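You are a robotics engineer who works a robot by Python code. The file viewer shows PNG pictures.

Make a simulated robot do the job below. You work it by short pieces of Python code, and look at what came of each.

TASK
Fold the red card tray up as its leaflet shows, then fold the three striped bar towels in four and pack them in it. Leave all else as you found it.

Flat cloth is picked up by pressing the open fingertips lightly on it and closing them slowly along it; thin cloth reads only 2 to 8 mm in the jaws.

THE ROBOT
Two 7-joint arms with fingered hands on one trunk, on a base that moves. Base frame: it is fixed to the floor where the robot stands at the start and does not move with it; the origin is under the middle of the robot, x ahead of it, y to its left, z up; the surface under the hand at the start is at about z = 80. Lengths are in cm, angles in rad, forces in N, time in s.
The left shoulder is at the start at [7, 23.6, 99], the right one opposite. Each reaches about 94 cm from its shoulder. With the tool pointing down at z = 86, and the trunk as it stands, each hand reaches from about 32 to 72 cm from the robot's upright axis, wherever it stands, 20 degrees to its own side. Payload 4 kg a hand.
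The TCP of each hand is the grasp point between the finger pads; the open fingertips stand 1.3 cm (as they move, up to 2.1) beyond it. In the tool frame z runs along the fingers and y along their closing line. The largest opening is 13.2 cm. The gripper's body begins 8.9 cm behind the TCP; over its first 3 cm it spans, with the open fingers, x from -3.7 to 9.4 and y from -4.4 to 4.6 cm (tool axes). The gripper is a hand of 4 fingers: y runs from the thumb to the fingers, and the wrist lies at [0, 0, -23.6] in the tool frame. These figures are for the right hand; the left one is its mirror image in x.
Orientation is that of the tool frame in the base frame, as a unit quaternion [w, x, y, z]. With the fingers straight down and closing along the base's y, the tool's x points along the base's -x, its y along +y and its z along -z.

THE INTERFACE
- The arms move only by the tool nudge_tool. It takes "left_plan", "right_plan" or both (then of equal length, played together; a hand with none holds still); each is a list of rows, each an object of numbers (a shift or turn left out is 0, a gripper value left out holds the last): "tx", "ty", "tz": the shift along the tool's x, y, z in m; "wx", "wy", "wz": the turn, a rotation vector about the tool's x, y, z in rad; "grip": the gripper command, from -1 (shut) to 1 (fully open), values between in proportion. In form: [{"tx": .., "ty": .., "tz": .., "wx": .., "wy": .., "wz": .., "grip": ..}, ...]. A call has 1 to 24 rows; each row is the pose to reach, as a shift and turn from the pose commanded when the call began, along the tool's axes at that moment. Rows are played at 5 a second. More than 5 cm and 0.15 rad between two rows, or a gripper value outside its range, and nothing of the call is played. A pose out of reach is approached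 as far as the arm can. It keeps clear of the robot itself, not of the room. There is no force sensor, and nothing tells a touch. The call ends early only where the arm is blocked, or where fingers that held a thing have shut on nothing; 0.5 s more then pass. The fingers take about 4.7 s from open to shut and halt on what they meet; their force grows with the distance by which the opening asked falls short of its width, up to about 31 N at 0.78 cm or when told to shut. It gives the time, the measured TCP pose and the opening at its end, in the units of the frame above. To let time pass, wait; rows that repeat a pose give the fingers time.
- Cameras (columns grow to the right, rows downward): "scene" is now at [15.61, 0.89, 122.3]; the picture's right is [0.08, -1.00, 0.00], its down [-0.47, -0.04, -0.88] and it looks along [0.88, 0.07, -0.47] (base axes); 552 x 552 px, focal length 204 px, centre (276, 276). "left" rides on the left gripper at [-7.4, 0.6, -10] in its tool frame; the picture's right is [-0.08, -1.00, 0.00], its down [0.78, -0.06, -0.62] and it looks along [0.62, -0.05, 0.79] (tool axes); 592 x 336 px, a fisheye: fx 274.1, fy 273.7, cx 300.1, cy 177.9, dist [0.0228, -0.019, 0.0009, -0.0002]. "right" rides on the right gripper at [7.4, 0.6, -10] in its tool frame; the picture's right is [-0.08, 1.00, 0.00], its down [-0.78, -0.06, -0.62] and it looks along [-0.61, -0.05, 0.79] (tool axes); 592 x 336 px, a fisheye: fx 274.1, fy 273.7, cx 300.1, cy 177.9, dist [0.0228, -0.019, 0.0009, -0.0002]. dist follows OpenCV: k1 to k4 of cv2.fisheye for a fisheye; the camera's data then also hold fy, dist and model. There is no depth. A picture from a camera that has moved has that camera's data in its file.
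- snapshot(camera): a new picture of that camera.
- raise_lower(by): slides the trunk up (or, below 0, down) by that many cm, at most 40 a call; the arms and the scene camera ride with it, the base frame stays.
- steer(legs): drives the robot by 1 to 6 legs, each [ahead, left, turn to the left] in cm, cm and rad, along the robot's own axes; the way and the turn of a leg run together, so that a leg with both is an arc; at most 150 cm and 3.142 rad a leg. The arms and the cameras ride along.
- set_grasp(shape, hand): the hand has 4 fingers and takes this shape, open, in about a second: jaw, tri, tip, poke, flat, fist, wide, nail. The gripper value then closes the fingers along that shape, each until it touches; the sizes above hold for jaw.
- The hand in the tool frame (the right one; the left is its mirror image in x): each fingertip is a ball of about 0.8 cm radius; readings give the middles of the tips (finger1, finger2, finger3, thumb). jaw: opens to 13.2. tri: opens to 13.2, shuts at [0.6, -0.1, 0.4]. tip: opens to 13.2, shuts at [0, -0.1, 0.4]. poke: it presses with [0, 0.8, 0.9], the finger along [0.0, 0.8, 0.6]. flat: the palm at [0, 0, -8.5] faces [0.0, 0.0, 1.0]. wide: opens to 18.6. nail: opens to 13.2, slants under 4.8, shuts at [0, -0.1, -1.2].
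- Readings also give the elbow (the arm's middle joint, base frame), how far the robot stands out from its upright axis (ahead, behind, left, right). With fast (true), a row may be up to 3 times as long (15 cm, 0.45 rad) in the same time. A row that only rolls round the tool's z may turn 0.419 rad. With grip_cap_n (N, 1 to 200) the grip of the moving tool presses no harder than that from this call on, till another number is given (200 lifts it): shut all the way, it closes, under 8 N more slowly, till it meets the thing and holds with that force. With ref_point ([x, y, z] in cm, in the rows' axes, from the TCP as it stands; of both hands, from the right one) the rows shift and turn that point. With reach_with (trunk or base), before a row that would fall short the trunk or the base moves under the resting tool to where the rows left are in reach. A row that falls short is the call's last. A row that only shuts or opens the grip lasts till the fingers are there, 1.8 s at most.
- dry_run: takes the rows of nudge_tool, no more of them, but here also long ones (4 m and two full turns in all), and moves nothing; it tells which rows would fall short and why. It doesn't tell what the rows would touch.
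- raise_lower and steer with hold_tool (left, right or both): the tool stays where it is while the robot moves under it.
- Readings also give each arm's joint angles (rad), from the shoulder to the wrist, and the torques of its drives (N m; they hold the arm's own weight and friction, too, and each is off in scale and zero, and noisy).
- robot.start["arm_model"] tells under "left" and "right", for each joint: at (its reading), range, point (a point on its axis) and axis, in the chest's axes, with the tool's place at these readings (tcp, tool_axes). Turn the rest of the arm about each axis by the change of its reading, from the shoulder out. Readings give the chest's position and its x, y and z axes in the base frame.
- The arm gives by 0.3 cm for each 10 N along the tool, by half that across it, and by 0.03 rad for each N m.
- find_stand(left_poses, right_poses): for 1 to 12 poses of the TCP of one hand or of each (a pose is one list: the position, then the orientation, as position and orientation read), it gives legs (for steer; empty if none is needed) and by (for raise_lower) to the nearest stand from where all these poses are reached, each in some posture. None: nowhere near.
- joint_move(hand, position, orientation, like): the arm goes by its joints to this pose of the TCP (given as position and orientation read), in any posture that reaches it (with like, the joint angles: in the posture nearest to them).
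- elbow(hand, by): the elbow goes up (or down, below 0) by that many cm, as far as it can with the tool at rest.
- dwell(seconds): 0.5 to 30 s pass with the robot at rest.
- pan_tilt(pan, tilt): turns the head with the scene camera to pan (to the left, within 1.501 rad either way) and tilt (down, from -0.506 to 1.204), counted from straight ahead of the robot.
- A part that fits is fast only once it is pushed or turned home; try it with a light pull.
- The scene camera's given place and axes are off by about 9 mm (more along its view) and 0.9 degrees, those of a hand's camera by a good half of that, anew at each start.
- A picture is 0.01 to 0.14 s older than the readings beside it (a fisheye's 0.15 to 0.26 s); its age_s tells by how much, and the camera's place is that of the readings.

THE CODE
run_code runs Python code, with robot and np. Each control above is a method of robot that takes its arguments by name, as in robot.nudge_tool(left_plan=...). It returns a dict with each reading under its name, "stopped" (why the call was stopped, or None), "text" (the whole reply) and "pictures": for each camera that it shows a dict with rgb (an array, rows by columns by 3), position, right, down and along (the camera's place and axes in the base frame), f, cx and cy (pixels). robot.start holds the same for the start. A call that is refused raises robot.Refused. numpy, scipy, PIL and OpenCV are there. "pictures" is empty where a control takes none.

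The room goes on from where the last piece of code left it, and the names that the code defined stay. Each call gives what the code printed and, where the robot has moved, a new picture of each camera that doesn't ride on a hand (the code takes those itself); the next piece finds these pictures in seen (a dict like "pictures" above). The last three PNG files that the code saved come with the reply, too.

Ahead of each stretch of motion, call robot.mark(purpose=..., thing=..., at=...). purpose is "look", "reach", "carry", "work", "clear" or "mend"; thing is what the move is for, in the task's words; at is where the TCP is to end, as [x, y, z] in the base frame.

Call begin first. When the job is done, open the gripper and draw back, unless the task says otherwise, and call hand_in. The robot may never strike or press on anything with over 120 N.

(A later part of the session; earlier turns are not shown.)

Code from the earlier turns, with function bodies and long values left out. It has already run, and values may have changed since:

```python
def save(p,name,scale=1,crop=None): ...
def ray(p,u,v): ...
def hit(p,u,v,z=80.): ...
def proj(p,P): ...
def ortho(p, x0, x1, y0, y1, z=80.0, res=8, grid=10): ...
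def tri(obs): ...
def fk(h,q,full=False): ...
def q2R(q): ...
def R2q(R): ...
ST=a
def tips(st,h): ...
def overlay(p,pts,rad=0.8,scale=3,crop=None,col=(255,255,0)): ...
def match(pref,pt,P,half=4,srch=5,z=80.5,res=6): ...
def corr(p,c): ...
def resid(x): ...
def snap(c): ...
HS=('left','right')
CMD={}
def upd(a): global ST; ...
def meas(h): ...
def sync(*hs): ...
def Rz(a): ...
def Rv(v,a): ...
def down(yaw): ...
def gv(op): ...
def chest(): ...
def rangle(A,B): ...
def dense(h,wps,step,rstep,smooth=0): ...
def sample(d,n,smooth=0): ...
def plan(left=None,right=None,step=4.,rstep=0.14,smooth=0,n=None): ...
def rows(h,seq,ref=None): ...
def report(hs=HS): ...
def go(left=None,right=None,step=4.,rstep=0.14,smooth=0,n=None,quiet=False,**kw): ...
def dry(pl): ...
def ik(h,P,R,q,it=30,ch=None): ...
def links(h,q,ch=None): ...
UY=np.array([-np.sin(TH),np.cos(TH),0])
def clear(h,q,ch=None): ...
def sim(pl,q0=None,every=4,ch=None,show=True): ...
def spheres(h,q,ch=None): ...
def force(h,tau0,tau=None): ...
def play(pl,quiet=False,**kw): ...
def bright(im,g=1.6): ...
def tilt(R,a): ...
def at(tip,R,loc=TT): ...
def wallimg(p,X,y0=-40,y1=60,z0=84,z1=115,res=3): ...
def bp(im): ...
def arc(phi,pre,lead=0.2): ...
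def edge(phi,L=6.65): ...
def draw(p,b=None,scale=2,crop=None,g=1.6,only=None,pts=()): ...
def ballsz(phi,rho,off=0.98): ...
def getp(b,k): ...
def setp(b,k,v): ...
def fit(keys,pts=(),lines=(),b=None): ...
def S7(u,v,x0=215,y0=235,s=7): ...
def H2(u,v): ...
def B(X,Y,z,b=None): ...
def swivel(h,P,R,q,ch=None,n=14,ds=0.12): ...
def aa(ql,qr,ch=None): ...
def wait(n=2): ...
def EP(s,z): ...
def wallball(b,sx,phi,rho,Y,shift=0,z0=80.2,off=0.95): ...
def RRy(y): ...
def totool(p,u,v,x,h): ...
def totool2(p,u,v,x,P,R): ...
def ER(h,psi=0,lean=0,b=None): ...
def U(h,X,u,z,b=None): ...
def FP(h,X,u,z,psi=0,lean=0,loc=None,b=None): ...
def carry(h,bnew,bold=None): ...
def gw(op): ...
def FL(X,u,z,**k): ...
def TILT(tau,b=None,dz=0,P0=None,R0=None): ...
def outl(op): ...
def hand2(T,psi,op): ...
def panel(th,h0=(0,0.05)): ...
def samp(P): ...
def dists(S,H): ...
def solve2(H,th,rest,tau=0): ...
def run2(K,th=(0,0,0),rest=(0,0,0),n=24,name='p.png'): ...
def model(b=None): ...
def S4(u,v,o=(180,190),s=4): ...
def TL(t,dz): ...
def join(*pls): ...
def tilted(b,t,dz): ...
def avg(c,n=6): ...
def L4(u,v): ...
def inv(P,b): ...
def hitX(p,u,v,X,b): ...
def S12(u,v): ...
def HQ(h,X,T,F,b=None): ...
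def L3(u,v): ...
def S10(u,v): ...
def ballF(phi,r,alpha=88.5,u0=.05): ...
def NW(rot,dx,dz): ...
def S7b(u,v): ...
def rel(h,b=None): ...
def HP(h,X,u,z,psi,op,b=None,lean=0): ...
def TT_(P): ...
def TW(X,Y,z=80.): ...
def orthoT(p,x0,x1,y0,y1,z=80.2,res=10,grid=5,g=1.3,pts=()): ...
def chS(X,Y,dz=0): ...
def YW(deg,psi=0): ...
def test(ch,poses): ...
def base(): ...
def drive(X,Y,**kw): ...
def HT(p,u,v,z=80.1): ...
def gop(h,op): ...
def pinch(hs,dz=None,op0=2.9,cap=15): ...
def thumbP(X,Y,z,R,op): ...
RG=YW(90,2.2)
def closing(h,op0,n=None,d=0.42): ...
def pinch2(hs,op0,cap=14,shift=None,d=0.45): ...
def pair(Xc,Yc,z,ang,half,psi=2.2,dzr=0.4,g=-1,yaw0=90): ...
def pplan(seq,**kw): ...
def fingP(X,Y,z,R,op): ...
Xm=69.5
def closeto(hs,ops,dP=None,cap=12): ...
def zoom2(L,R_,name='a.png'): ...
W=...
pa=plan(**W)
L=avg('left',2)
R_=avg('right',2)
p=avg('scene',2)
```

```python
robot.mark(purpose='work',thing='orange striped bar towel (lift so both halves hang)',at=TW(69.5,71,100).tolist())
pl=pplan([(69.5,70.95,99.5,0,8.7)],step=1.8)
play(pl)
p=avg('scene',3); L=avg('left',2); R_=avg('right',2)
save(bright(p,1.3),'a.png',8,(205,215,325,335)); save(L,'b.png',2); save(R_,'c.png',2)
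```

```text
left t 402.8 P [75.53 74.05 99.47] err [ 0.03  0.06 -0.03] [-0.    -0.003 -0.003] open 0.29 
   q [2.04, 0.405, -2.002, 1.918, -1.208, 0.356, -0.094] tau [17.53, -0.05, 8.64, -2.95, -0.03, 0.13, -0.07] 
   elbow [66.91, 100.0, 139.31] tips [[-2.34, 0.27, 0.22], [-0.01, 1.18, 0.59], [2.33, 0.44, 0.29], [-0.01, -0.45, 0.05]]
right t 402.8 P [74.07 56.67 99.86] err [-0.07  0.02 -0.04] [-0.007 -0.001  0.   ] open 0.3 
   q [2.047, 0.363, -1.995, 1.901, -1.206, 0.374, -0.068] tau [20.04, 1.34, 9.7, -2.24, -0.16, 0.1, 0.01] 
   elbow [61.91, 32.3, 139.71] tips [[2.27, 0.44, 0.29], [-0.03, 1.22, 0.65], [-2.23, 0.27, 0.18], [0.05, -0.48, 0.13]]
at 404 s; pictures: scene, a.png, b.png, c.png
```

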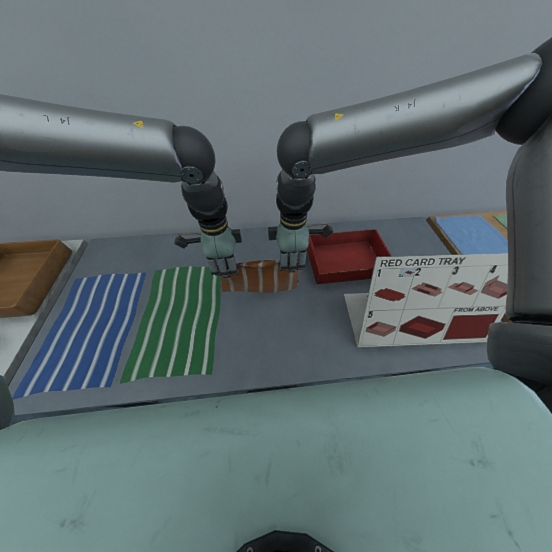

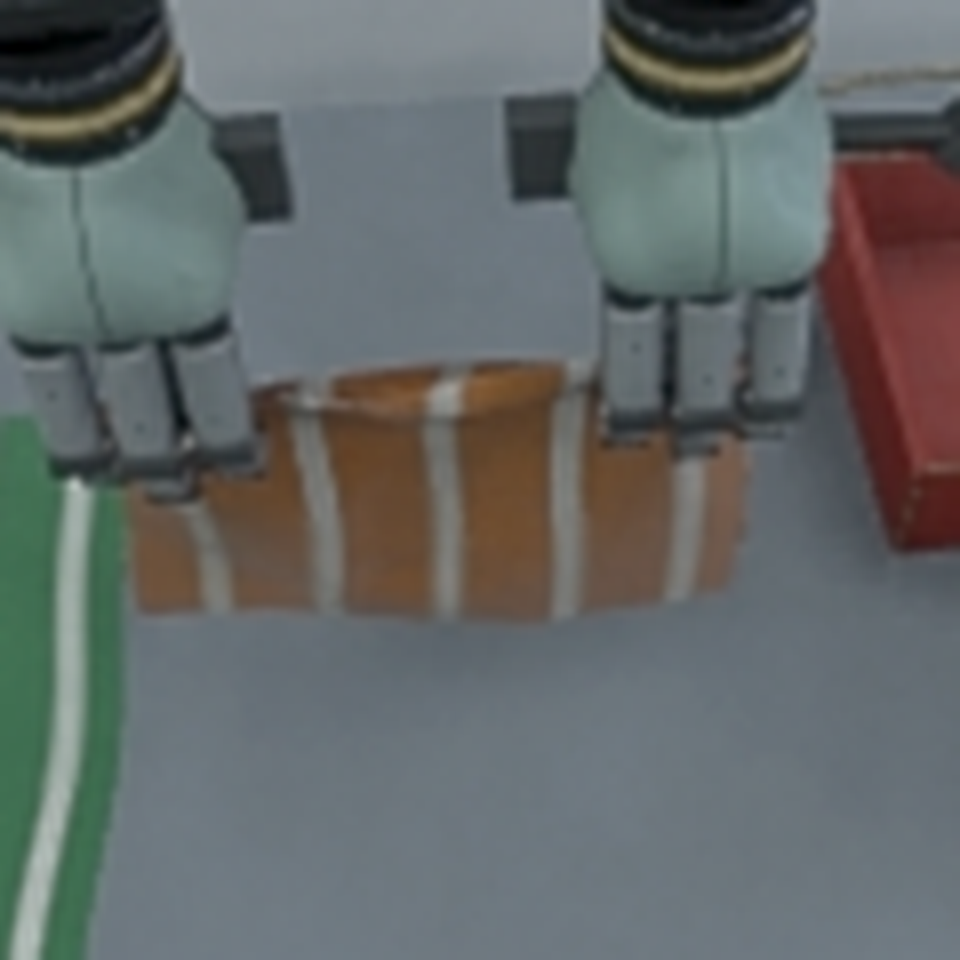

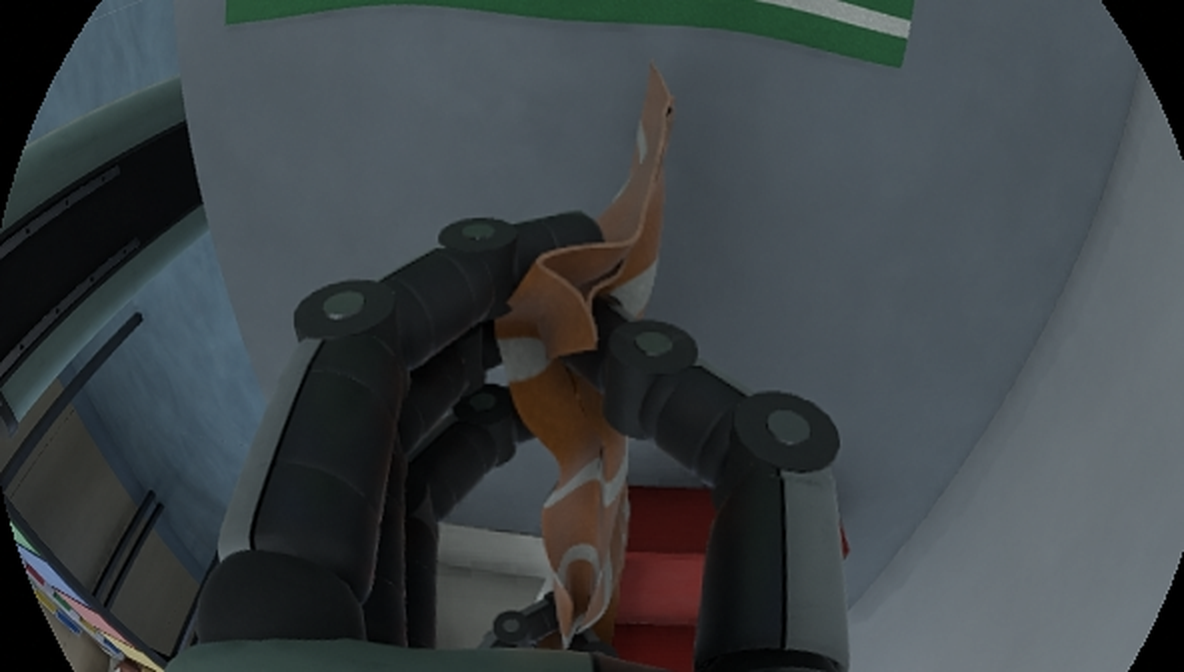

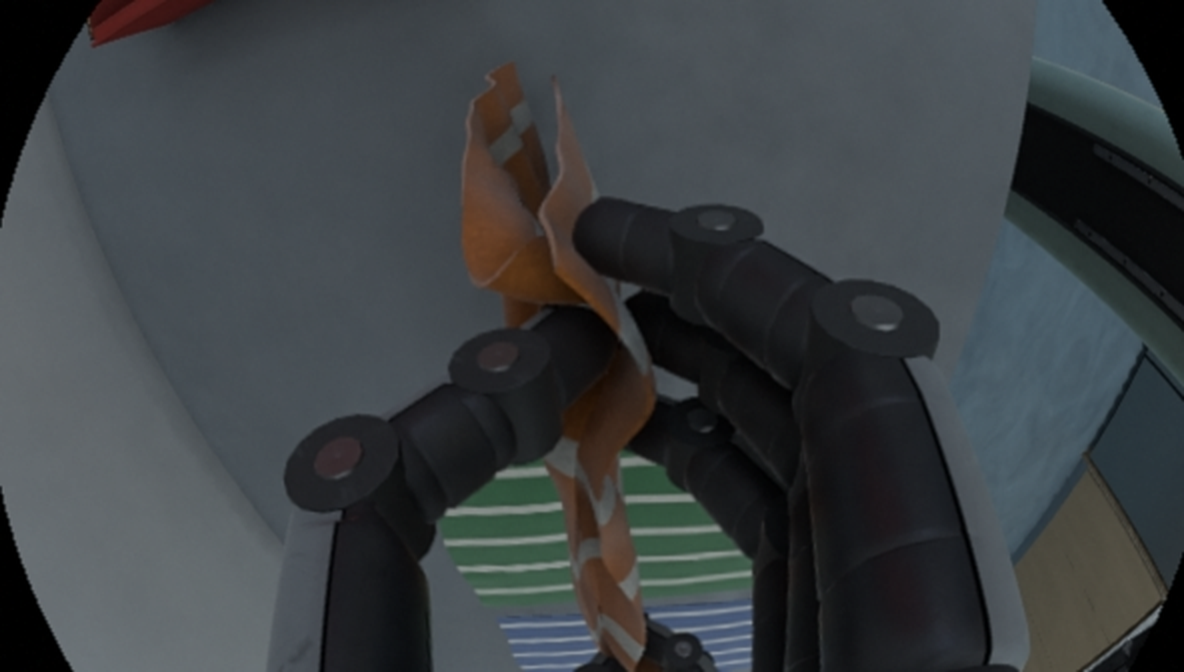

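```python
for nm,obs in (('near-left corner',[(L,326,30.5),(p,205+135/8,215+610/8)]),('near-right corner',[(R_,277,38),(p,205+728/8,215+592/8)])):
    P,e=tri(obs); print(nm,TT_(P).round(1),P[2],e)
def pair(Xc,Yc,z,ang,half,psi=2.2,g=None,dzr=0.4):
    a=np.radians(ang); d=np.array([-np.sin(a),np.cos(a)])*half
    R=YW(90+ang,psi)
    gl,gr=(-1,-1) if g is None else (gop('left',g),gop('right',g))
    return (TW(Xc+d[0],Yc+d[1],z),R,gl),(TW(Xc-d[0],Yc-d[1],z+dzr),R,gr)
def pplan(seq,**kw):
    # rows: X,Y,z,ang,half,psi,open(None=shut),cm per row
    Wl=[];Wr=[]
    for s in seq:
        l,r=pair(*s[:7]); Wl.append(l+tuple(s[7:])); Wr.append(r+tuple(s[7:]))
    return plan(left=Wl,right=Wr,**kw)
for sgn in (1,-1):
    print('--- sgn',sgn)
    seq=[(69.5-4.5*i/6,71-14*i/6,99.5,sgn*15*i,8.7,2.2*(1-i/6),None) for i in range(1,7)]+[(65,59,96.5,sgn*90,8.7,sgn*6,None),(65,67.5,89,sgn*90,8.9,sgn*25,None),(65,76.3,83.4,sgn*90,9.1,sgn*48,None),(65,81,84.5,sgn*90,9.1,sgn*48,3)]
    pl=pplan(seq,step=3); sim(pl,every=6)
```

```text
near-left corner [71.6 84.7] 84.21 [[-0.9, -1.5], [0.4, -0.3]]
near-right corner [70.4 58.9] 83.2 [[1.1, -2.2], [-0.6, -0.3]]
--- sgn 1
5 left [ 1.95  0.21 -1.79  2.05 -1.26  0.28  1.08] e0.000 elbow [ 69.  93. 138.] clr [24.1 41.  26.7]
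5 right [ 2.11  0.39 -2.15  1.82 -1.12  0.41 -0.96] e0.000 elbow [ 61.  31. 141.] clr [14.9 28.1 27.1]
11 left [ 1.88 -0.14 -1.68  1.84 -1.31  0.24  2.  ] e0.000 elbow [ 68.  81. 135.] clr [13.7 40.8 25.9]
11 right [ 2.18  0.38 -2.26  1.84 -1.01  0.43 -1.7 ] e0.000 elbow [ 60.  31. 143.] clr [14.2 25.1 27.1]
17 left [ 1.46  0.72 -1.91  2.29 -0.72 -0.27  1.36] e0.000 elbow [ 66. 110. 121.] clr [30.1 45.6 12.5]
17 right [ 1.89 -0.35 -2.39  1.29 -1.22  0.54 -1.66] e0.000 elbow [ 64.  56. 133.] clr [25.2 24.9 15.4]
23 left [ 1.28  1.15 -2.    2.21 -0.39  0.06  0.8 ] e0.000 elbow [ 54. 121. 119.] clr [41.3 48.1  7.3]
23 right [ 1.66 -0.4  -2.23  1.13 -1.47  0.25 -1.72] e0.446 elbow [ 65.  58. 126.] clr [22.  27.8 10.8]
25 left [ 1.29  1.2  -2.    2.21 -0.41  0.1   0.77] e0.000 elbow [ 53. 121. 120.] clr [43.  48.1  7.7]
25 right [ 1.67 -0.4  -2.19  1.13 -1.47  0.23 -1.71] e0.488 elbow [ 65.  58. 127.] clr [22.2 28.  11.6]
rows 26 min leaflet/wall/table {'left': [13.7, 35.5, 6.7], 'right': [12.1, 24.9, 10.1]} arm-arm 3.4 ikerr 0.488
--- sgn -1
5 left [ 2.05  0.07 -2.07  1.61 -1.11  0.47 -0.86] e0.000 elbow [ 68.  89. 140.] clr [25.2 27.7 26.7]
5 right [ 2.04  0.58 -1.91  2.26 -1.25  0.27  0.85] e0.000 elbow [ 59.  26. 138.] clr [11.9 42.5 27.1]
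11 left [ 2.06 -0.25 -2.15  1.33 -0.94  0.62 -1.49] e0.000 elbow [ 65.  78. 140.] clr [14.5 25.1 25.9]
11 right [ 2.04  0.61 -1.85  2.44 -1.27  0.24  1.76] e0.000 elbow [ 58.  25. 138.] clr [13.2 46.  27.1]
17 left [ 1.76  0.46 -2.26  1.75 -0.4   0.23 -1.81] e0.000 elbow [ 69. 102. 130.] clr [32.6 24.9 12.5]
17 right [ 1.81 -0.22 -2.02  1.88 -1.43  0.28  1.99] e0.000 elbow [ 66.  52. 132.] clr [22.7 40.7 15.4]
23 left [ 1.62  0.75 -2.33  1.67 -0.14  0.46 -2.08] e0.000 elbow [ 65. 111. 125.] clr [44.2 24.7  7.3]
23 right [ 1.69 -0.4  -2.11  1.56 -1.47  0.35  1.88] e0.406 elbow [ 65.  58. 128.] clr [23.  42.5 10.9]
25 left [ 1.64  0.78 -2.34  1.67 -0.15  0.48 -2.1 ] e0.000 elbow [ 64. 112. 125.] clr [45.8 24.7  7.7]
25 right [ 1.7  -0.4  -2.07  1.55 -1.47  0.35  1.87] e0.448 elbow [ 65.  58. 128.] clr [23.2 42.5 11.7]
rows 26 min leaflet/wall/table {'left': [14.5, 24.7, 6.7], 'right': [9.6, 35.3, 10.1]} arm-arm 3.6 ikerr 0.448
at 404 s; pictures: none, as the robot has not moved
```

```python
def layseq(X0,Y0,ang,leg,half,z0,lean=45,zend=83.3,over=1.3,sgn=1):
    a=np.radians(ang); u=sgn*np.array([np.cos(a),np.sin(a)]); S=np.array([X0,Y0]); out=[]
    for d,z,ps,hf in ((0,z0+0.3,4,half),(leg*0.5,z0-leg*0.43,lean*0.55,half+0.15),(leg*0.85+over*0.6,zend+1.2,lean*0.92,half+0.35),(leg+over,zend,lean,half+0.4)):
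        P=S+u*d; out.append((P[0],P[1],z,ang,hf,sgn*ps,None,1.7))
    return out,u
for ang,X0,Y0 in ((65,61,59.5),(75,62,58.5)):
    ls,u=layseq(X0,Y0,ang,15.0,8.7,96.3)
    S=np.array([X0,Y0])-2.2*u
    seq=[(69.5+(S[0]-69.5)*f,71+(S[1]-71)*f,99.3-0.8*f*f,ang*f,8.7,2.2,None,2.4) for f in np.arange(1,7)/6]+ls
    e=ls[-1]; seq2=seq+[(e[0]+u[0]*5,e[1]+u[1]*5,85,ang,9.1,45,3,1.5)]
    print('ang',ang); sim(pplan(seq2,rstep=0.12),every=7)
```

```text
ang 65
6 left [ 1.94  0.18 -1.77  2.12 -1.23  0.26  1.12] e0.000 elbow [ 69.  92. 138.] clr [23.6 40.8 26.2]
6 right [ 2.13  0.48 -2.14  1.98 -1.15  0.36 -0.89] e0.000 elbow [ 59.  28. 141.] clr [11.1 32.2 26.5]
13 left [ 1.81  0.13 -1.76  2.15 -1.16  0.11  1.59] e0.000 elbow [ 70.  90. 133.] clr [21.2 39.3 22.2]
13 right [ 2.07  0.31 -2.2   1.88 -1.14  0.36 -1.24] e0.000 elbow [ 62.  34. 140.] clr [13.4 29.6 22.7]
20 left [ 1.53  0.69 -1.92  2.12 -0.81  0.12  0.94] e0.000 elbow [ 66. 109. 123.] clr [31.7 40.4 12.8]
20 right [ 1.79 -0.35 -2.48  1.09 -1.36  0.74 -1.5 ] e0.000 elbow [ 65.  56. 130.] clr [23.1 24.4 14.2]
27 left [ 1.44  0.89 -1.99  1.88 -0.7   0.45  0.56] e0.000 elbow [ 62. 115. 121.] clr [41.6 36.6  7.8]
27 right [ 1.62 -0.4  -2.57  0.82 -1.47  0.77 -1.69] e0.387 elbow [ 65.  57. 124.] clr [20.4 23.  10.6]
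30 left [ 1.48  0.93 -2.    1.85 -0.73  0.51  0.52] e0.000 elbow [ 61. 115. 122.] clr [44.2 35.4  8.7]
30 right [ 1.64 -0.4  -2.57  0.79 -1.47  0.82 -1.72] e0.476 elbow [ 65.  57. 125.] clr [20.8 22.  12.2]
rows 31 min leaflet/wall/table {'left': [18.6, 35.4, 7.1], 'right': [9.4, 22.0, 10.0]} arm-arm 3.6 ikerr 0.476
ang 75
6 left [ 1.93  0.16 -1.76  2.08 -1.24  0.26  1.18] e0.000 elbow [ 69.  91. 137.] clr [22.7 40.6 26.2]
6 right [ 2.13  0.45 -2.15  1.92 -1.14  0.38 -0.96] e0.000 elbow [ 60.  29. 141.] clr [12.3 30.4 26.6]
13 left [ 1.81  0.04 -1.73  2.08 -1.2   0.11  1.8 ] e0.000 elbow [ 70.  87. 133.] clr [18.6 39.4 22.7]
13 right [ 2.11  0.35 -2.22  1.9  -1.09  0.35 -1.42] e0.000 elbow [ 61.  33. 141.] clr [12.9 28.4 23.7]
20 left [ 1.5   0.67 -1.9   2.21 -0.78 -0.06  1.16] e0.000 elbow [ 66. 108. 122.] clr [29.7 43.2 13.1]
20 right [ 1.85 -0.32 -2.41  1.23 -1.31  0.63 -1.53] e0.000 elbow [ 65.  55. 132.] clr [23.9 25.  14.9]
27 left [ 1.38  0.99 -1.97  2.05 -0.59  0.25  0.72] e0.000 elbow [ 59. 117. 120.] clr [40.2 41.6  7.7]
27 right [ 1.65 -0.4  -2.35  1.   -1.47  0.47 -1.62] e0.342 elbow [ 65.  57. 126.] clr [21.5 25.9 10.4]
30 left [ 1.41  1.05 -1.98  2.04 -0.62  0.32  0.68] e0.000 elbow [ 58. 118. 121.] clr [43.  41.2  8.7]
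30 right [ 1.67 -0.4  -2.29  1.   -1.47  0.45 -1.62] e0.413 elbow [ 65.  58. 127.] clr [22.1 25.8 12. ]
rows 31 min leaflet/wall/table {'left': [16.5, 35.6, 7.1], 'right': [10.3, 24.6, 9.9]} arm-arm 3.4 ikerr 0.413
at 404 s; pictures: none, as the robot has not moved
```

```python
import io,contextlib
RNG=np.array(robot.start['arm_model']['right']['range'])
def simq(pl,ch=None):
    q={h:np.array(ST[h+'_joint angles'],float) for h in HS}; N=len(next(iter(pl.values()))); me=0; mm=99; mc=np.full(3,99.); mg=9
    for i in range(N):
        for h,s in pl.items():
            q[h],e=ik(h,s[i][0],s[i][1],q[h],ch=ch); me=max(me,e); mc=np.minimum(mc,clear(h,q[h],ch)); mg=min(mg,(q[h]-RNG[:,0]).min(),(RNG[:,1]-q[h]).min())
        A,B_=spheres('left',q['left'],ch),spheres('right',q['right'],ch)
        mm=min(mm,(np.linalg.norm(A[:,None,:3]-B_[None,:,:3],axis=2)-A[:,3:4]-B_[None,:,3]).min())
    return me,mm,mc,mg,q
def full(ang,sgn,Xc,Yc,lean,leg=15,half=8.7,z0=96.3):
    a=np.radians(ang); u=sgn*np.array([np.cos(a),np.sin(a)]); S0=np.array([Xc,Yc])-9.5*u
    ls,u=layseq(S0[0],S0[1],ang,leg,half,z0,lean=lean,sgn=sgn); S=S0-2.2*u
    c0=(TT_(CMD['left'][0])+TT_(CMD['right'][0]))/2; zz=CMD['left'][0][2]
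    seq=[(c0[0]+(S[0]-c0[0])*f,c0[1]+(S[1]-c0[1])*f,zz+(z0+2.2-zz)*f*f,ang*f,half,2.2,None,2.4) for f in np.arange(1,7)/6]+ls
    return seq,u
print([x for x in ST['text'].split('\n') if 'trunk' in x])
for ang,sgn in ((90,1),(105,1),(-90,-1),(-75,-1),(-60,-1),(-45,-1)):
    for Xc,Yc in ((63,63),(70,66)):
        for lean in (32,42):
            seq,u=full(ang,sgn,Xc,Yc,lean); e=seq[-1]
            seq=seq+[(e[0]+u[0]*4,e[1]+u[1]*4,85,ang,9.1,sgn*lean,3,2)]
            me,mm,mc,mg,q=simq(pplan([s[:7]+(4,) for s in seq],rstep=0.25))
            print(ang,sgn,(Xc,Yc),lean,'ik %.2f arm %.1f'%(me,mm),mc.round(1),'margin %.2f'%mg,q['right'].round(2))
```

```text
['trunk travel left (down, up): [-73.4, 20.6]']
90 1 (63, 63) 32 ik 0.12 arm 2.4 [ 8.9 26.8  8.8] margin 0.00 [ 1.67 -0.4  -2.22  1.1  -1.47  0.32 -1.73]
90 1 (63, 63) 42 ik 0.26 arm 2.0 [ 8.9 26.8  7.6] margin 0.00 [ 1.7  -0.4  -2.27  1.18 -1.47  0.32 -1.68]
90 1 (70, 66) 32 ik 0.33 arm 2.3 [ 9.9 19.9  8.8] margin 0.00 [ 1.81 -0.4  -2.57  1.09 -1.    0.64 -1.67]
90 1 (70, 66) 42 ik 0.36 arm 2.3 [ 9.9 19.9  7.6] margin 0.00 [ 1.64 -0.4  -2.24  0.97 -1.47  0.23 -1.86]
105 1 (63, 63) 32 ik 0.12 arm 0.7 [ 7.7 23.6  8.8] margin 0.00 [ 1.68 -0.4  -2.15  1.28 -1.47  0.16 -1.78]
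105 1 (63, 63) 42 ik 0.25 arm 0.8 [ 7.7 23.6  7.6] margin 0.00 [ 1.71 -0.4  -2.19  1.35 -1.47  0.16 -1.74]
105 1 (70, 66) 32 ik 0.20 arm -0.1 [ 8.1 17.6  8.8] margin 0.00 [ 1.62 -0.4  -2.11  1.03 -1.47  0.08 -2.01]
105 1 (70, 66) 42 ik 0.51 arm -0.1 [ 8.1 17.6  7.5] margin 0.00 [ 1.81 -0.4  -2.57  1.17 -1.01  0.52 -1.86]
-90 -1 (63, 63) 32 ik 0.09 arm 3.8 [ 8.3 26.7  8.8] margin 0.00 [ 1.7  -0.4  -2.06  1.65 -1.47  0.3   1.97]
-90 -1 (63, 63) 42 ik 0.23 arm 3.8 [ 8.3 26.7  7.6] margin 0.00 [ 1.72 -0.4  -2.11  1.66 -1.47  0.36  1.95]
-90 -1 (70, 66) 32 ik 0.14 arm 2.7 [ 8.6 19.7  8.8] margin 0.00 [ 1.7  -0.4  -2.09  1.43 -1.47  0.3   1.75]
-90 -1 (70, 66) 42 ik 0.28 arm 2.7 [ 8.6 19.7  7.6] margin 0.00 [ 1.72 -0.4  -2.14  1.47 -1.47  0.34  1.76]
-75 -1 (63, 63) 32 ik 0.08 arm 3.9 [ 6.  25.   8.8] margin 0.00 [ 1.71 -0.4  -2.06  1.86 -1.47  0.18  1.93]
-75 -1 (63, 63) 42 ik 0.22 arm 3.9 [ 6.  25.   7.5] margin 0.00 [ 1.74 -0.4  -2.1   1.86 -1.47  0.23  1.91]
-75 -1 (70, 66) 32 ik 0.10 arm 2.1 [ 6.7 18.3  8.8] margin 0.00 [ 1.72 -0.4  -2.09  1.63 -1.47  0.18  1.69]
-75 -1 (70, 66) 42 ik 0.24 arm 2.1 [ 6.7 18.3  7.5] margin 0.00 [ 1.75 -0.4  -2.13  1.66 -1.47  0.21  1.7 ]
-60 -1 (63, 63) 32 ik 0.08 arm 4.1 [ 4.3 23.7  8.9] margin 0.00 [ 1.73 -0.4  -2.08  2.07 -1.47  0.04  1.89]
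-60 -1 (63, 63) 42 ik 0.22 arm 4.1 [ 4.3 23.7  7.6] margin 0.00 [ 1.76 -0.4  -2.11  2.05 -1.47  0.09  1.87]
-60 -1 (70, 66) 32 ik 0.05 arm 2.0 [ 5.  17.1  8.8] margin 0.00 [ 1.74 -0.4  -2.1   1.83 -1.47  0.05  1.65]
-60 -1 (70, 66) 42 ik 0.20 arm 2.0 [ 5.  17.1  7.6] margin 0.00 [ 1.77 -0.4  -2.14  1.85 -1.47  0.07  1.66]
-45 -1 (63, 63) 32 ik 0.08 arm 5.0 [ 3.2 24.2  8.8] margin 0.00 [ 1.74 -0.4  -2.13  2.26 -1.47 -0.12  1.85]
-45 -1 (63, 63) 42 ik 0.22 arm 5.0 [ 3.2 24.2  7.6] margin 0.00 [ 1.77 -0.4  -2.16  2.24 -1.47 -0.08  1.82]
-45 -1 (70, 66) 32 ik 0.01 arm 3.7 [ 4.  18.3  8.8] margin 0.00 [ 1.76 -0.4  -2.14  2.04 -1.47 -0.1   1.63]
-45 -1 (70, 66) 42 ik 0.15 arm 3.7 [ 4.  18.3  7.5] margin 0.00 [ 1.78 -0.4  -2.18  2.04 -1.47 -0.1   1.62]
at 404 s; pictures: none, as the robot has not moved
```

```python
print(base())
```

```text
[21.97179589 70.13530627 -0.079     ]
at 404 s; pictures: none, as the robot has not moved
```

```python
for dz in (8,15):
  for ang,sgn in ((90,1),(75,1),(-90,-1),(-70,-1)):
    for Xc,Yc in ((63,66),):
        for lean in (35,45):
            seq,u=full(ang,sgn,Xc,Yc,lean); e=seq[-1]
            seq=seq+[(e[0]+u[0]*4,e[1]+u[1]*4,85,ang,9.1,sgn*lean,3,2)]
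            me,mm,mc,mg,q=simq(pplan([s[:7]+(4,) for s in seq],rstep=0.25),ch=chS(21.97,70.13,dz))
            print(dz,ang,sgn,(Xc,Yc),lean,'ik %.2f arm %.1f'%(me,mm),mc.round(1),'margin %.2f'%mg,q['right'].round(2))
print('no turn')
for dz in (0,8):
  for sgn,Xc in ((1,62),(1,68),(-1,72),(-1,78)):
    seq,u=full(0,sgn,Xc,71,45); e=seq[-1]
    seq=seq+[(e[0]+u[0]*4,e[1]+u[1]*4,85,0,9.1,sgn*45,3,2)]
    me,mm,mc,mg,q=simq(pplan([s[:7]+(4,) for s in seq],rstep=0.25),ch=chS(21.97,70.13,dz))
    print(dz,sgn,Xc,'ik %.2f arm %.1f'%(me,mm),mc.round(1),'margin %.2f'%mg,q['right'].round(2))
```

```text
8 90 1 (63, 66) 35 ik 0.24 arm 2.8 [11.3 26.7  8.5] margin 0.00 [ 1.43 -0.4  -2.17  0.94 -1.47  0.07 -1.78]
8 90 1 (63, 66) 45 ik 0.37 arm 2.5 [11.3 26.7  7.1] margin 0.00 [ 1.46 -0.4  -2.24  1.01 -1.47  0.1  -1.74]
8 75 1 (63, 66) 35 ik 0.30 arm 3.2 [ 8.7 24.1  8.5] margin 0.00 [ 1.57 -0.4  -2.57  0.94 -1.14  0.63 -1.53]
8 75 1 (63, 66) 45 ik 0.37 arm 2.8 [ 8.7 25.9  7.1] margin 0.00 [ 1.47 -0.4  -2.32  0.88 -1.47  0.31 -1.64]
8 -90 -1 (63, 66) 35 ik 0.20 arm 1.7 [ 9.  26.7  8.5] margin 0.00 [ 1.45 -0.4  -2.13  1.45 -1.47  0.12  1.87]
8 -90 -1 (63, 66) 45 ik 0.34 arm 1.7 [ 9.  26.7  7.2] margin 0.00 [ 1.48 -0.4  -2.18  1.47 -1.47  0.18  1.87]
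8 -70 -1 (63, 66) 35 ik 0.19 arm 3.4 [ 7.3 24.2  8.5] margin 0.00 [ 1.47 -0.4  -2.18  1.7  -1.47 -0.05  1.79]
8 -70 -1 (63, 66) 45 ik 0.33 arm 3.4 [ 7.3 24.2  7.2] margin 0.00 [ 1.49 -0.4  -2.22  1.7  -1.47 -0.01  1.79]
15 90 1 (63, 66) 35 ik 0.37 arm 2.9 [11.3 26.6  8.4] margin 0.00 [ 1.44 -0.4  -2.57  0.96 -1.05  0.36 -1.67]
15 90 1 (63, 66) 45 ik 0.50 arm 2.8 [11.3 26.7  7.1] margin 0.00 [ 1.5  -0.4  -2.57  1.17 -1.09  0.27 -1.53]
15 75 1 (63, 66) 35 ik 0.34 arm 3.1 [ 8.7 24.9  8.5] margin 0.00 [ 1.36 -0.4  -2.57  0.73 -1.17  0.52 -1.63]
15 75 1 (63, 66) 45 ik 0.46 arm 2.9 [ 8.7 25.4  7.1] margin 0.00 [ 1.33 -0.4  -2.57  0.69 -1.28  0.5  -1.7 ]
15 -90 -1 (63, 66) 35 ik 0.21 arm 1.7 [ 9.  26.7  8.5] margin 0.00 [ 1.23 -0.4  -2.18  1.25 -1.47 -0.06  1.75]
15 -90 -1 (63, 66) 45 ik 0.35 arm 1.7 [ 9.  26.7  7.2] margin 0.00 [ 1.26 -0.4  -2.23  1.26 -1.47  0.01  1.77]
15 -70 -1 (63, 66) 35 ik 0.18 arm 2.6 [ 7.3 24.2  8.5] margin 0.00 [ 1.24 -0.4  -2.26  1.48 -1.47 -0.21  1.68]
15 -70 -1 (63, 66) 45 ik 0.32 arm 2.6 [ 7.3 24.2  7.2] margin 0.00 [ 1.25 -0.4  -2.31  1.47 -1.47 -0.18  1.68]
no turn
0 1 62 ik 0.24 arm -2.9 [10.5 18.8  7.8] margin 0.00 [ 1.65 -0.14 -2.57  0.92 -1.17  1.36 -0.64]
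0 1 68 ik 0.37 arm -1.5 [10.6 16.3 10.3] margin 0.00 [ 1.67 -0.13 -2.57  0.86 -0.95  1.41 -0.46]
0 -1 72 ik 0.04 arm -3.8 [ 9.8 19.7  7.1] margin 0.00 [ 1.77 -0.4  -2.51  2.34 -1.47 -0.84  1.37]
0 -1 78 ik 0.00 arm -2.5 [10.1 14.5  7.2] margin 0.00 [ 1.7  -0.1  -2.4   2.22 -1.46 -0.95  0.98]
8 1 62 ik 0.35 arm -2.0 [10.5 19.2  8.7] margin 0.00 [ 1.48 -0.15 -2.57  0.78 -1.06  1.32 -0.57]
8 1 68 ik 0.47 arm -0.1 [10.6 16.5 11.5] margin 0.00 [ 1.5  -0.14 -2.57  0.72 -0.8   1.4  -0.35]
8 -1 72 ik 0.06 arm 1.3 [ 9.8 19.7  7.1] margin 0.00 [ 1.49 -0.26 -2.57  2.1  -1.47 -1.01  1.15]
8 -1 78 ik 0.00 arm 2.4 [ 7.6 14.5  7.2] margin 0.00 [ 1.23  0.26 -2.11  1.99 -1.46 -1.31  0.43]
at 404 s; pictures: none, as the robot has not moved
```

```python
seq,u=full(90,1,63,67,20); e=seq[-1]; seq[-1]=(e[0],e[1]-0.4,83.8)+e[3:]; seq[-2]=seq[-2][:2]+(85.2,)+seq[-2][3:]
e=seq[-1]
me,mm,mc,mg,q=simq(pplan(seq+[(e[0],e[1]+5,85,90,9.1,15,3,2)],rstep=0.12)); print('ik %.2f arm %.1f'%(me,mm),mc.round(1),'margin %.2f'%mg,q)
pl=pplan(seq,rstep=0.11,smooth=1); dry(pl); print(len(pl['left']),np.round([s[:6] for s in seq],1))
```

```text
ik 0.00 arm 1.5 [11.8 26.7 10.4] margin 0.00 {'left': array([ 1.59732825,  0.65655153, -2.03361052,  2.36727025, -0.95807823, -0.31027547,  1.57213667]), 'right': array([ 1.64518608, -0.40143   , -2.12199751,  1.00679925, -1.37400256,  0.3200016 , -1.75832771])}
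every row is in reach
left fingertips at the last pose, as now bent (base frame): [[57.2, 68.9, 83.6], [59.4, 67.7, 83.6], [61.8, 68.3, 83.6], [59.6, 69.4, 83.5]]
right fingertips at the last pose, as now bent (base frame): [[79.9, 66.8, 84.0], [77.5, 66.2, 84.0], [75.3, 67.3, 84.0], [77.7, 67.9, 83.8]]
29 [[68.4 68.3 99.5 15.   8.7  2.2]
 [67.3 65.7 99.4 30.   8.7  2.2]
 [66.2 63.1 99.2 45.   8.7  2.2]
 [65.2 60.5 99.1 60.   8.7  2.2]
 [64.1 57.9 98.8 75.   8.7  2.2]
 [63.  55.3 98.5 90.   8.7  2.2]
 [63.  57.5 96.6 90.   8.7  4. ]
 [63.  65.  89.8 90.   8.8 11. ]
 [63.  71.  85.2 90.   9.  18.4]
 [63.  73.4 83.8 90.   9.1 20. ]]
at 404 s; pictures: scene
```

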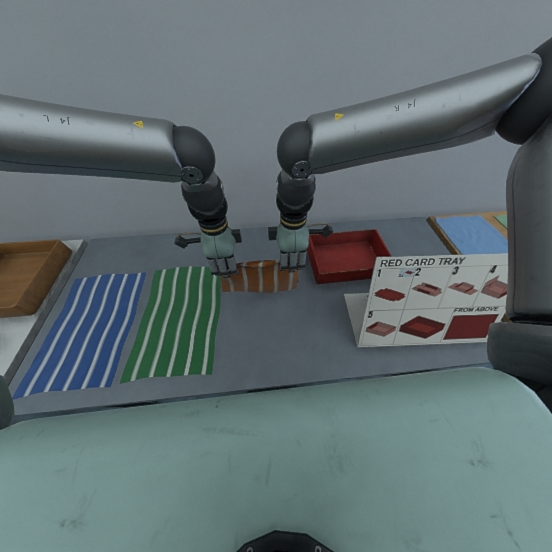

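```python
robot.mark(purpose='work',thing='orange striped bar towel (lay it down folded in half)',at=TW(63,73.4,84).tolist())
play(pl)
p=avg('scene',3); L=avg('left',2); R_=avg('right',2)
save(np.hstack([orthoT(q,44,84,48,88,80.2,12) for q in (L,p,R_)]),'a.png')
save(L,'b.png',2); save(R_,'c.png',2)
```

```text
left t 411.3 P [59.45 69.15 83.68] err [-0.01  0.17 -0.12] [-0.001  0.001  0.001] open 0.04 
   q [1.618, 0.527, -2.124, 2.314, -0.773, -0.346, 1.587] tau [14.8, -0.71, 8.17, 1.75, 0.88, 0.57, -0.02] 
   elbow [68.6, 104.01, 125.18] tips [[-2.26, 0.13, 0.22], [-0.02, 1.35, 0.65], [2.29, 0.3, 0.26], [-0.02, -0.4, 0.15]]
right t 411.3 P [77.5  67.7  84.07] err [-0.1   0.14 -0.13] [-0.003 -0.001  0.005] open 0.28 
   q [1.724, -0.377, -2.281, 1.171, -1.271, 0.401, -1.656] tau [22.63, 3.73, 6.62, -3.55, -0.75, -0.63, 0.09] 
   elbow [64.78, 56.89, 128.09] tips [[2.32, 0.37, 0.31], [-0.03, 1.22, 0.65], [-2.37, 0.47, 0.25], [0.05, -0.48, 0.13]]
at 412 s; pictures: scene, a.png, b.png, c.png
```

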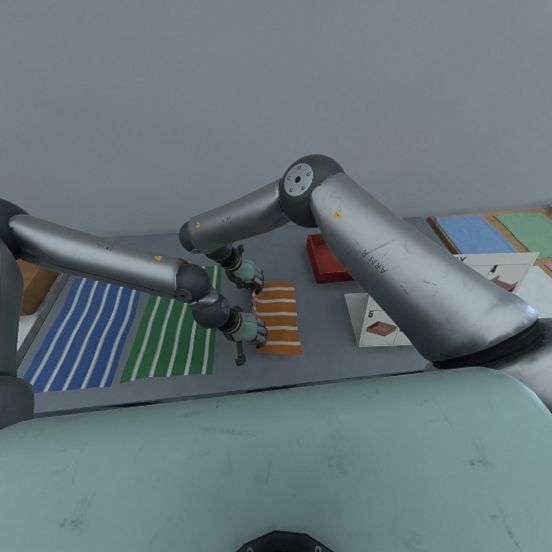

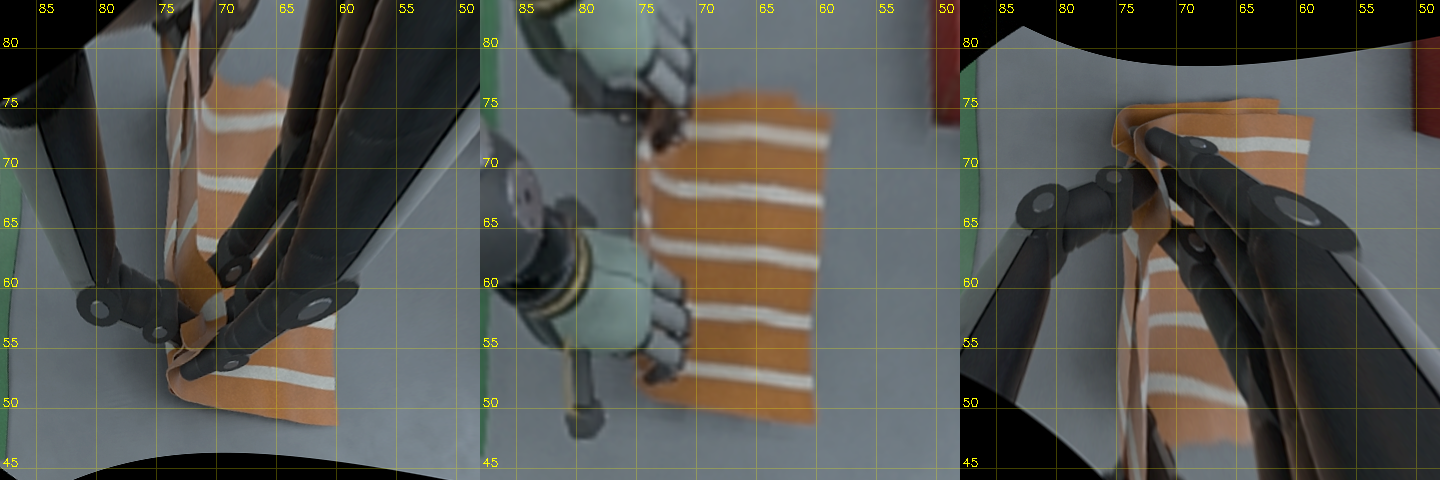

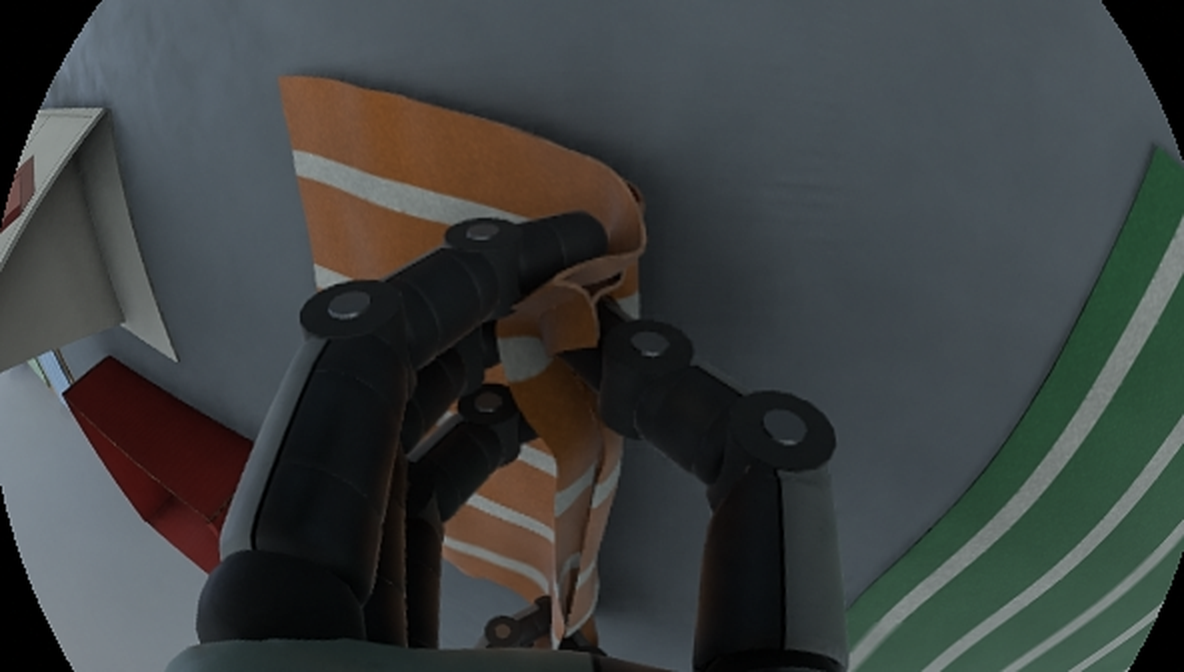

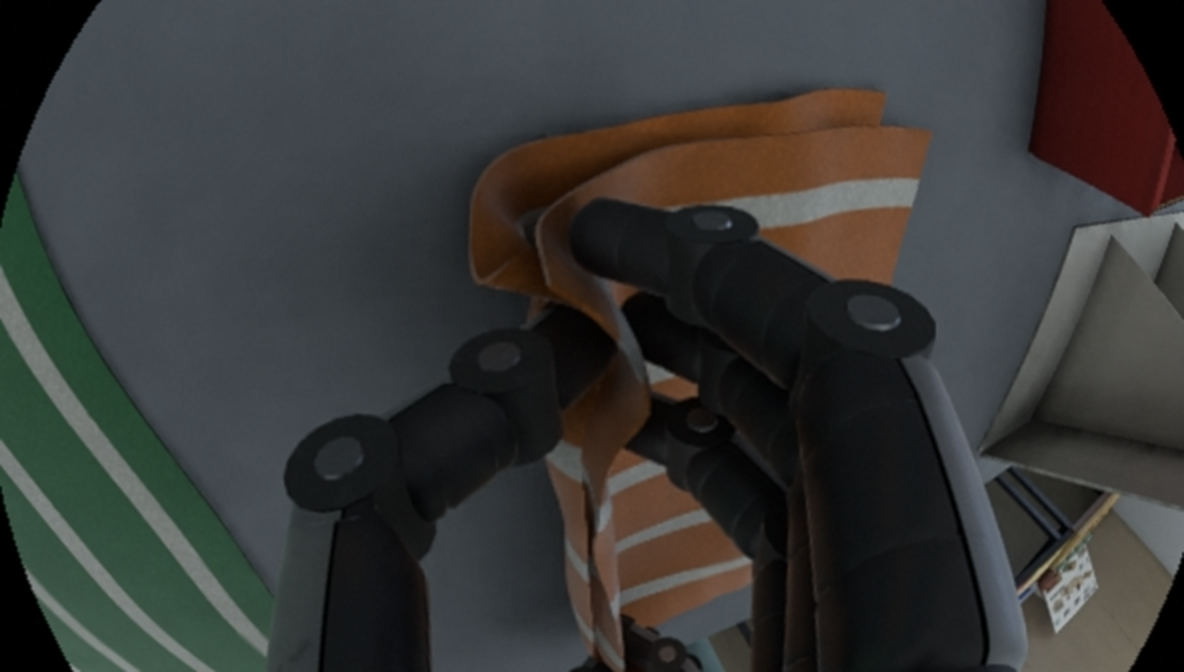

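```python
robot.mark(purpose='mend',thing='orange striped bar towel (even up the two ends)',at=TW(63,75,84).tolist())
seq=[(63,67,88.5,90,8.8,12,None,2.2),(63,58.5,95.6,90,8.7,4,None,2.2),(63,57.8,96.2,90,8.7,3,None,1.0),(63,62.5,95.0,90,8.7,4,None,1.2),(63,66,92.4,90,8.7,7,None,1.4)]
pl=pplan(seq,rstep=0.11); play(pl)
p=avg('scene',3); L=avg('left',2); R_=avg('right',2)
save(np.hstack([orthoT(q,44,84,48,88,80.2,12) for q in (L,p,R_)]),'a.png')
save(L,'b.png',2); save(R_,'c.png',2)
```

```text
left t 416.2 P [59.27 61.63 92.34] err [-0.01  0.06 -0.06] [ 0.006 -0.003  0.   ] open 0.04 
   q [1.84, 0.106, -1.873, 2.194, -1.094, 0.003, 2.061] tau [15.53, 0.86, 9.07, -1.55, 0.35, 0.0, -0.04] 
   elbow [69.89, 89.4, 133.8] tips [[-2.26, 0.13, 0.22], [-0.02, 1.35, 0.65], [2.29, 0.22, 0.26], [-0.02, -0.4, 0.15]]
right t 416.2 P [76.69 60.23 92.74] err [ 0.07  0.02 -0.06] [0.002 0.001 0.004] open 0.26 
   q [1.941, 0.106, -2.108, 1.7, -1.161, 0.3, -1.606] tau [20.92, 2.47, 8.68, -2.11, -0.25, -0.03, 0.05] 
   elbow [65.2, 40.8, 136.59] tips [[2.32, 0.37, 0.31], [-0.03, 1.22, 0.65], [-2.33, 0.27, 0.17], [0.05, -0.48, 0.13]]
at 416 s; pictures: scene, a.png, b.png, c.png
```

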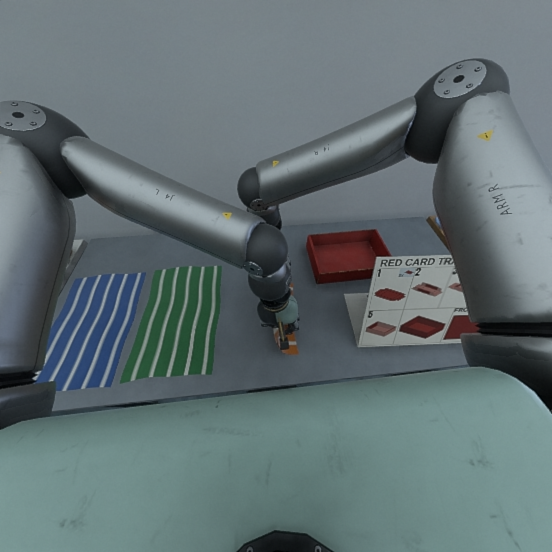

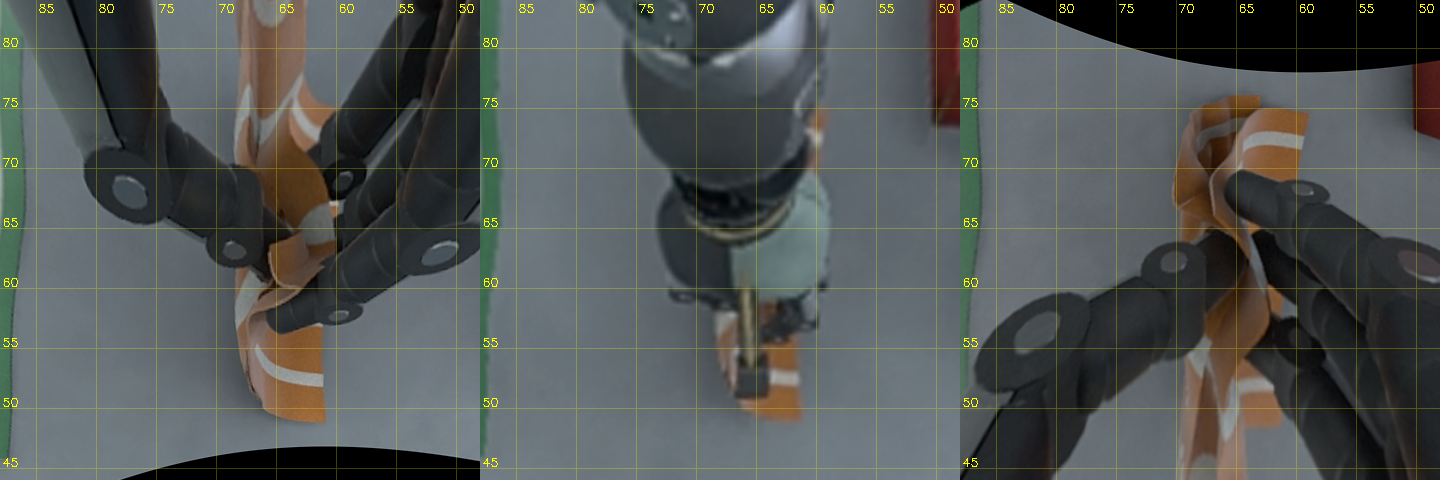

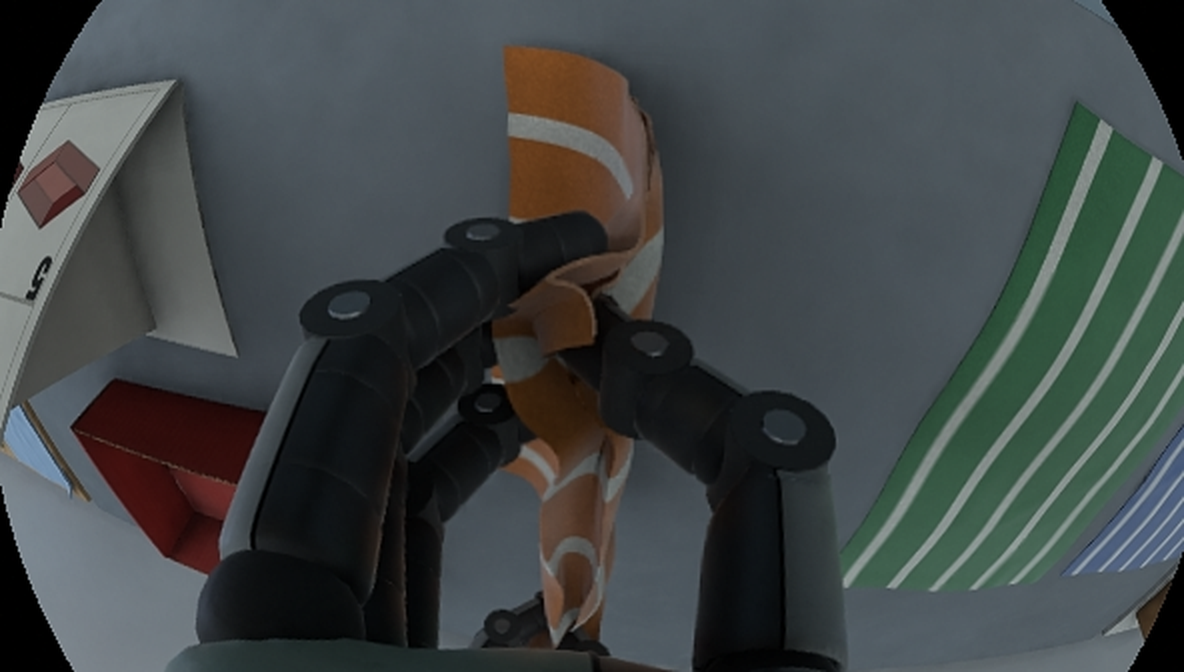

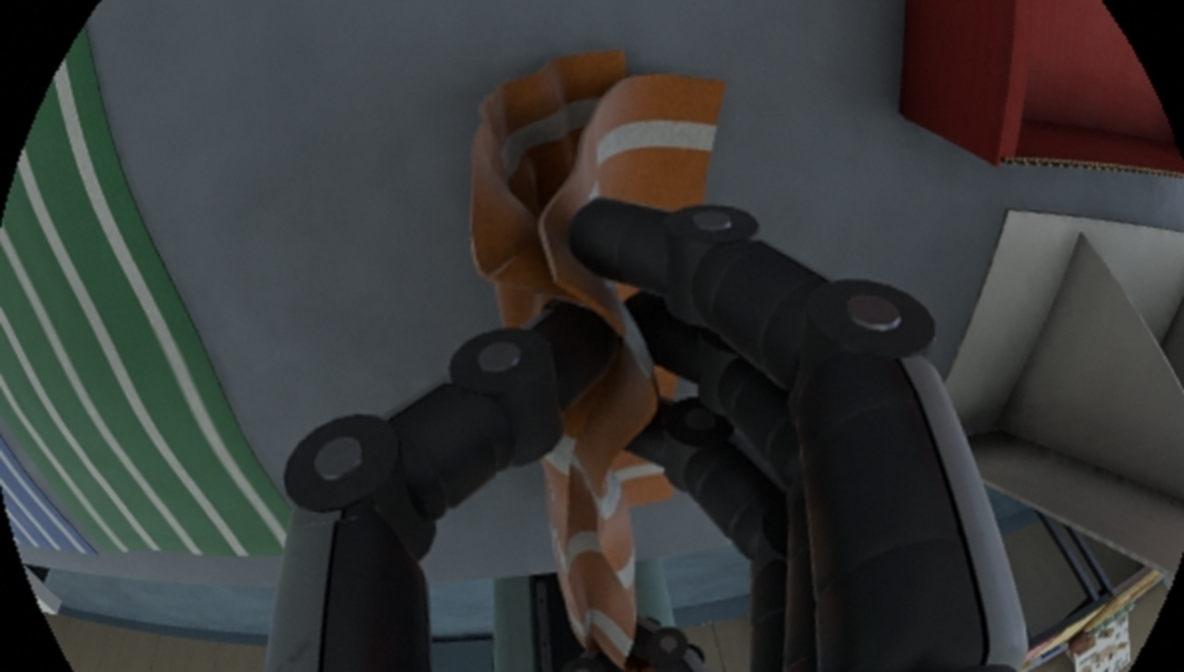

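```python
pl=pplan([(63,73,92.8,90,8.7,7,None,1.2)]); play(pl)
p=avg('scene',3); L=avg('left',2); R_=avg('right',2)
save(np.hstack([orthoT(q,44,84,48,88,80.2,12) for q in (L,p,R_)]),'a.png')
save(L,'b.png',2); save(R_,'c.png',2)
```

```text
left t 418.8 P [59.93 68.6  92.74] err [ 0.11  0.05 -0.06] [ 0.002 -0.003 -0.   ] open 0.04 
   q [1.873, 0.316, -1.922, 2.353, -1.084, -0.023, 1.99] tau [15.38, 1.24, 7.95, -1.35, 0.32, 0.11, -0.05] 
   elbow [69.29, 96.81, 134.41] tips [[-2.26, 0.13, 0.22], [-0.02, 1.35, 0.65], [2.29, 0.22, 0.26], [-0.02, -0.4, 0.15]]
right t 418.8 P [77.19 67.28 93.15] err [ 0.02  0.09 -0.05] [0.    0.001 0.002] open 0.26 
   q [1.918, -0.073, -2.065, 1.532, -1.192, 0.365, -1.578] tau [20.91, 4.09, 8.81, -2.35, -0.22, -0.11, 0.07] 
   elbow [65.61, 47.08, 135.69] tips [[2.32, 0.37, 0.31], [-0.03, 1.22, 0.65], [-2.33, 0.27, 0.17], [0.05, -0.48, 0.13]]
at 419 s; pictures: scene, a.png, b.png, c.png
```

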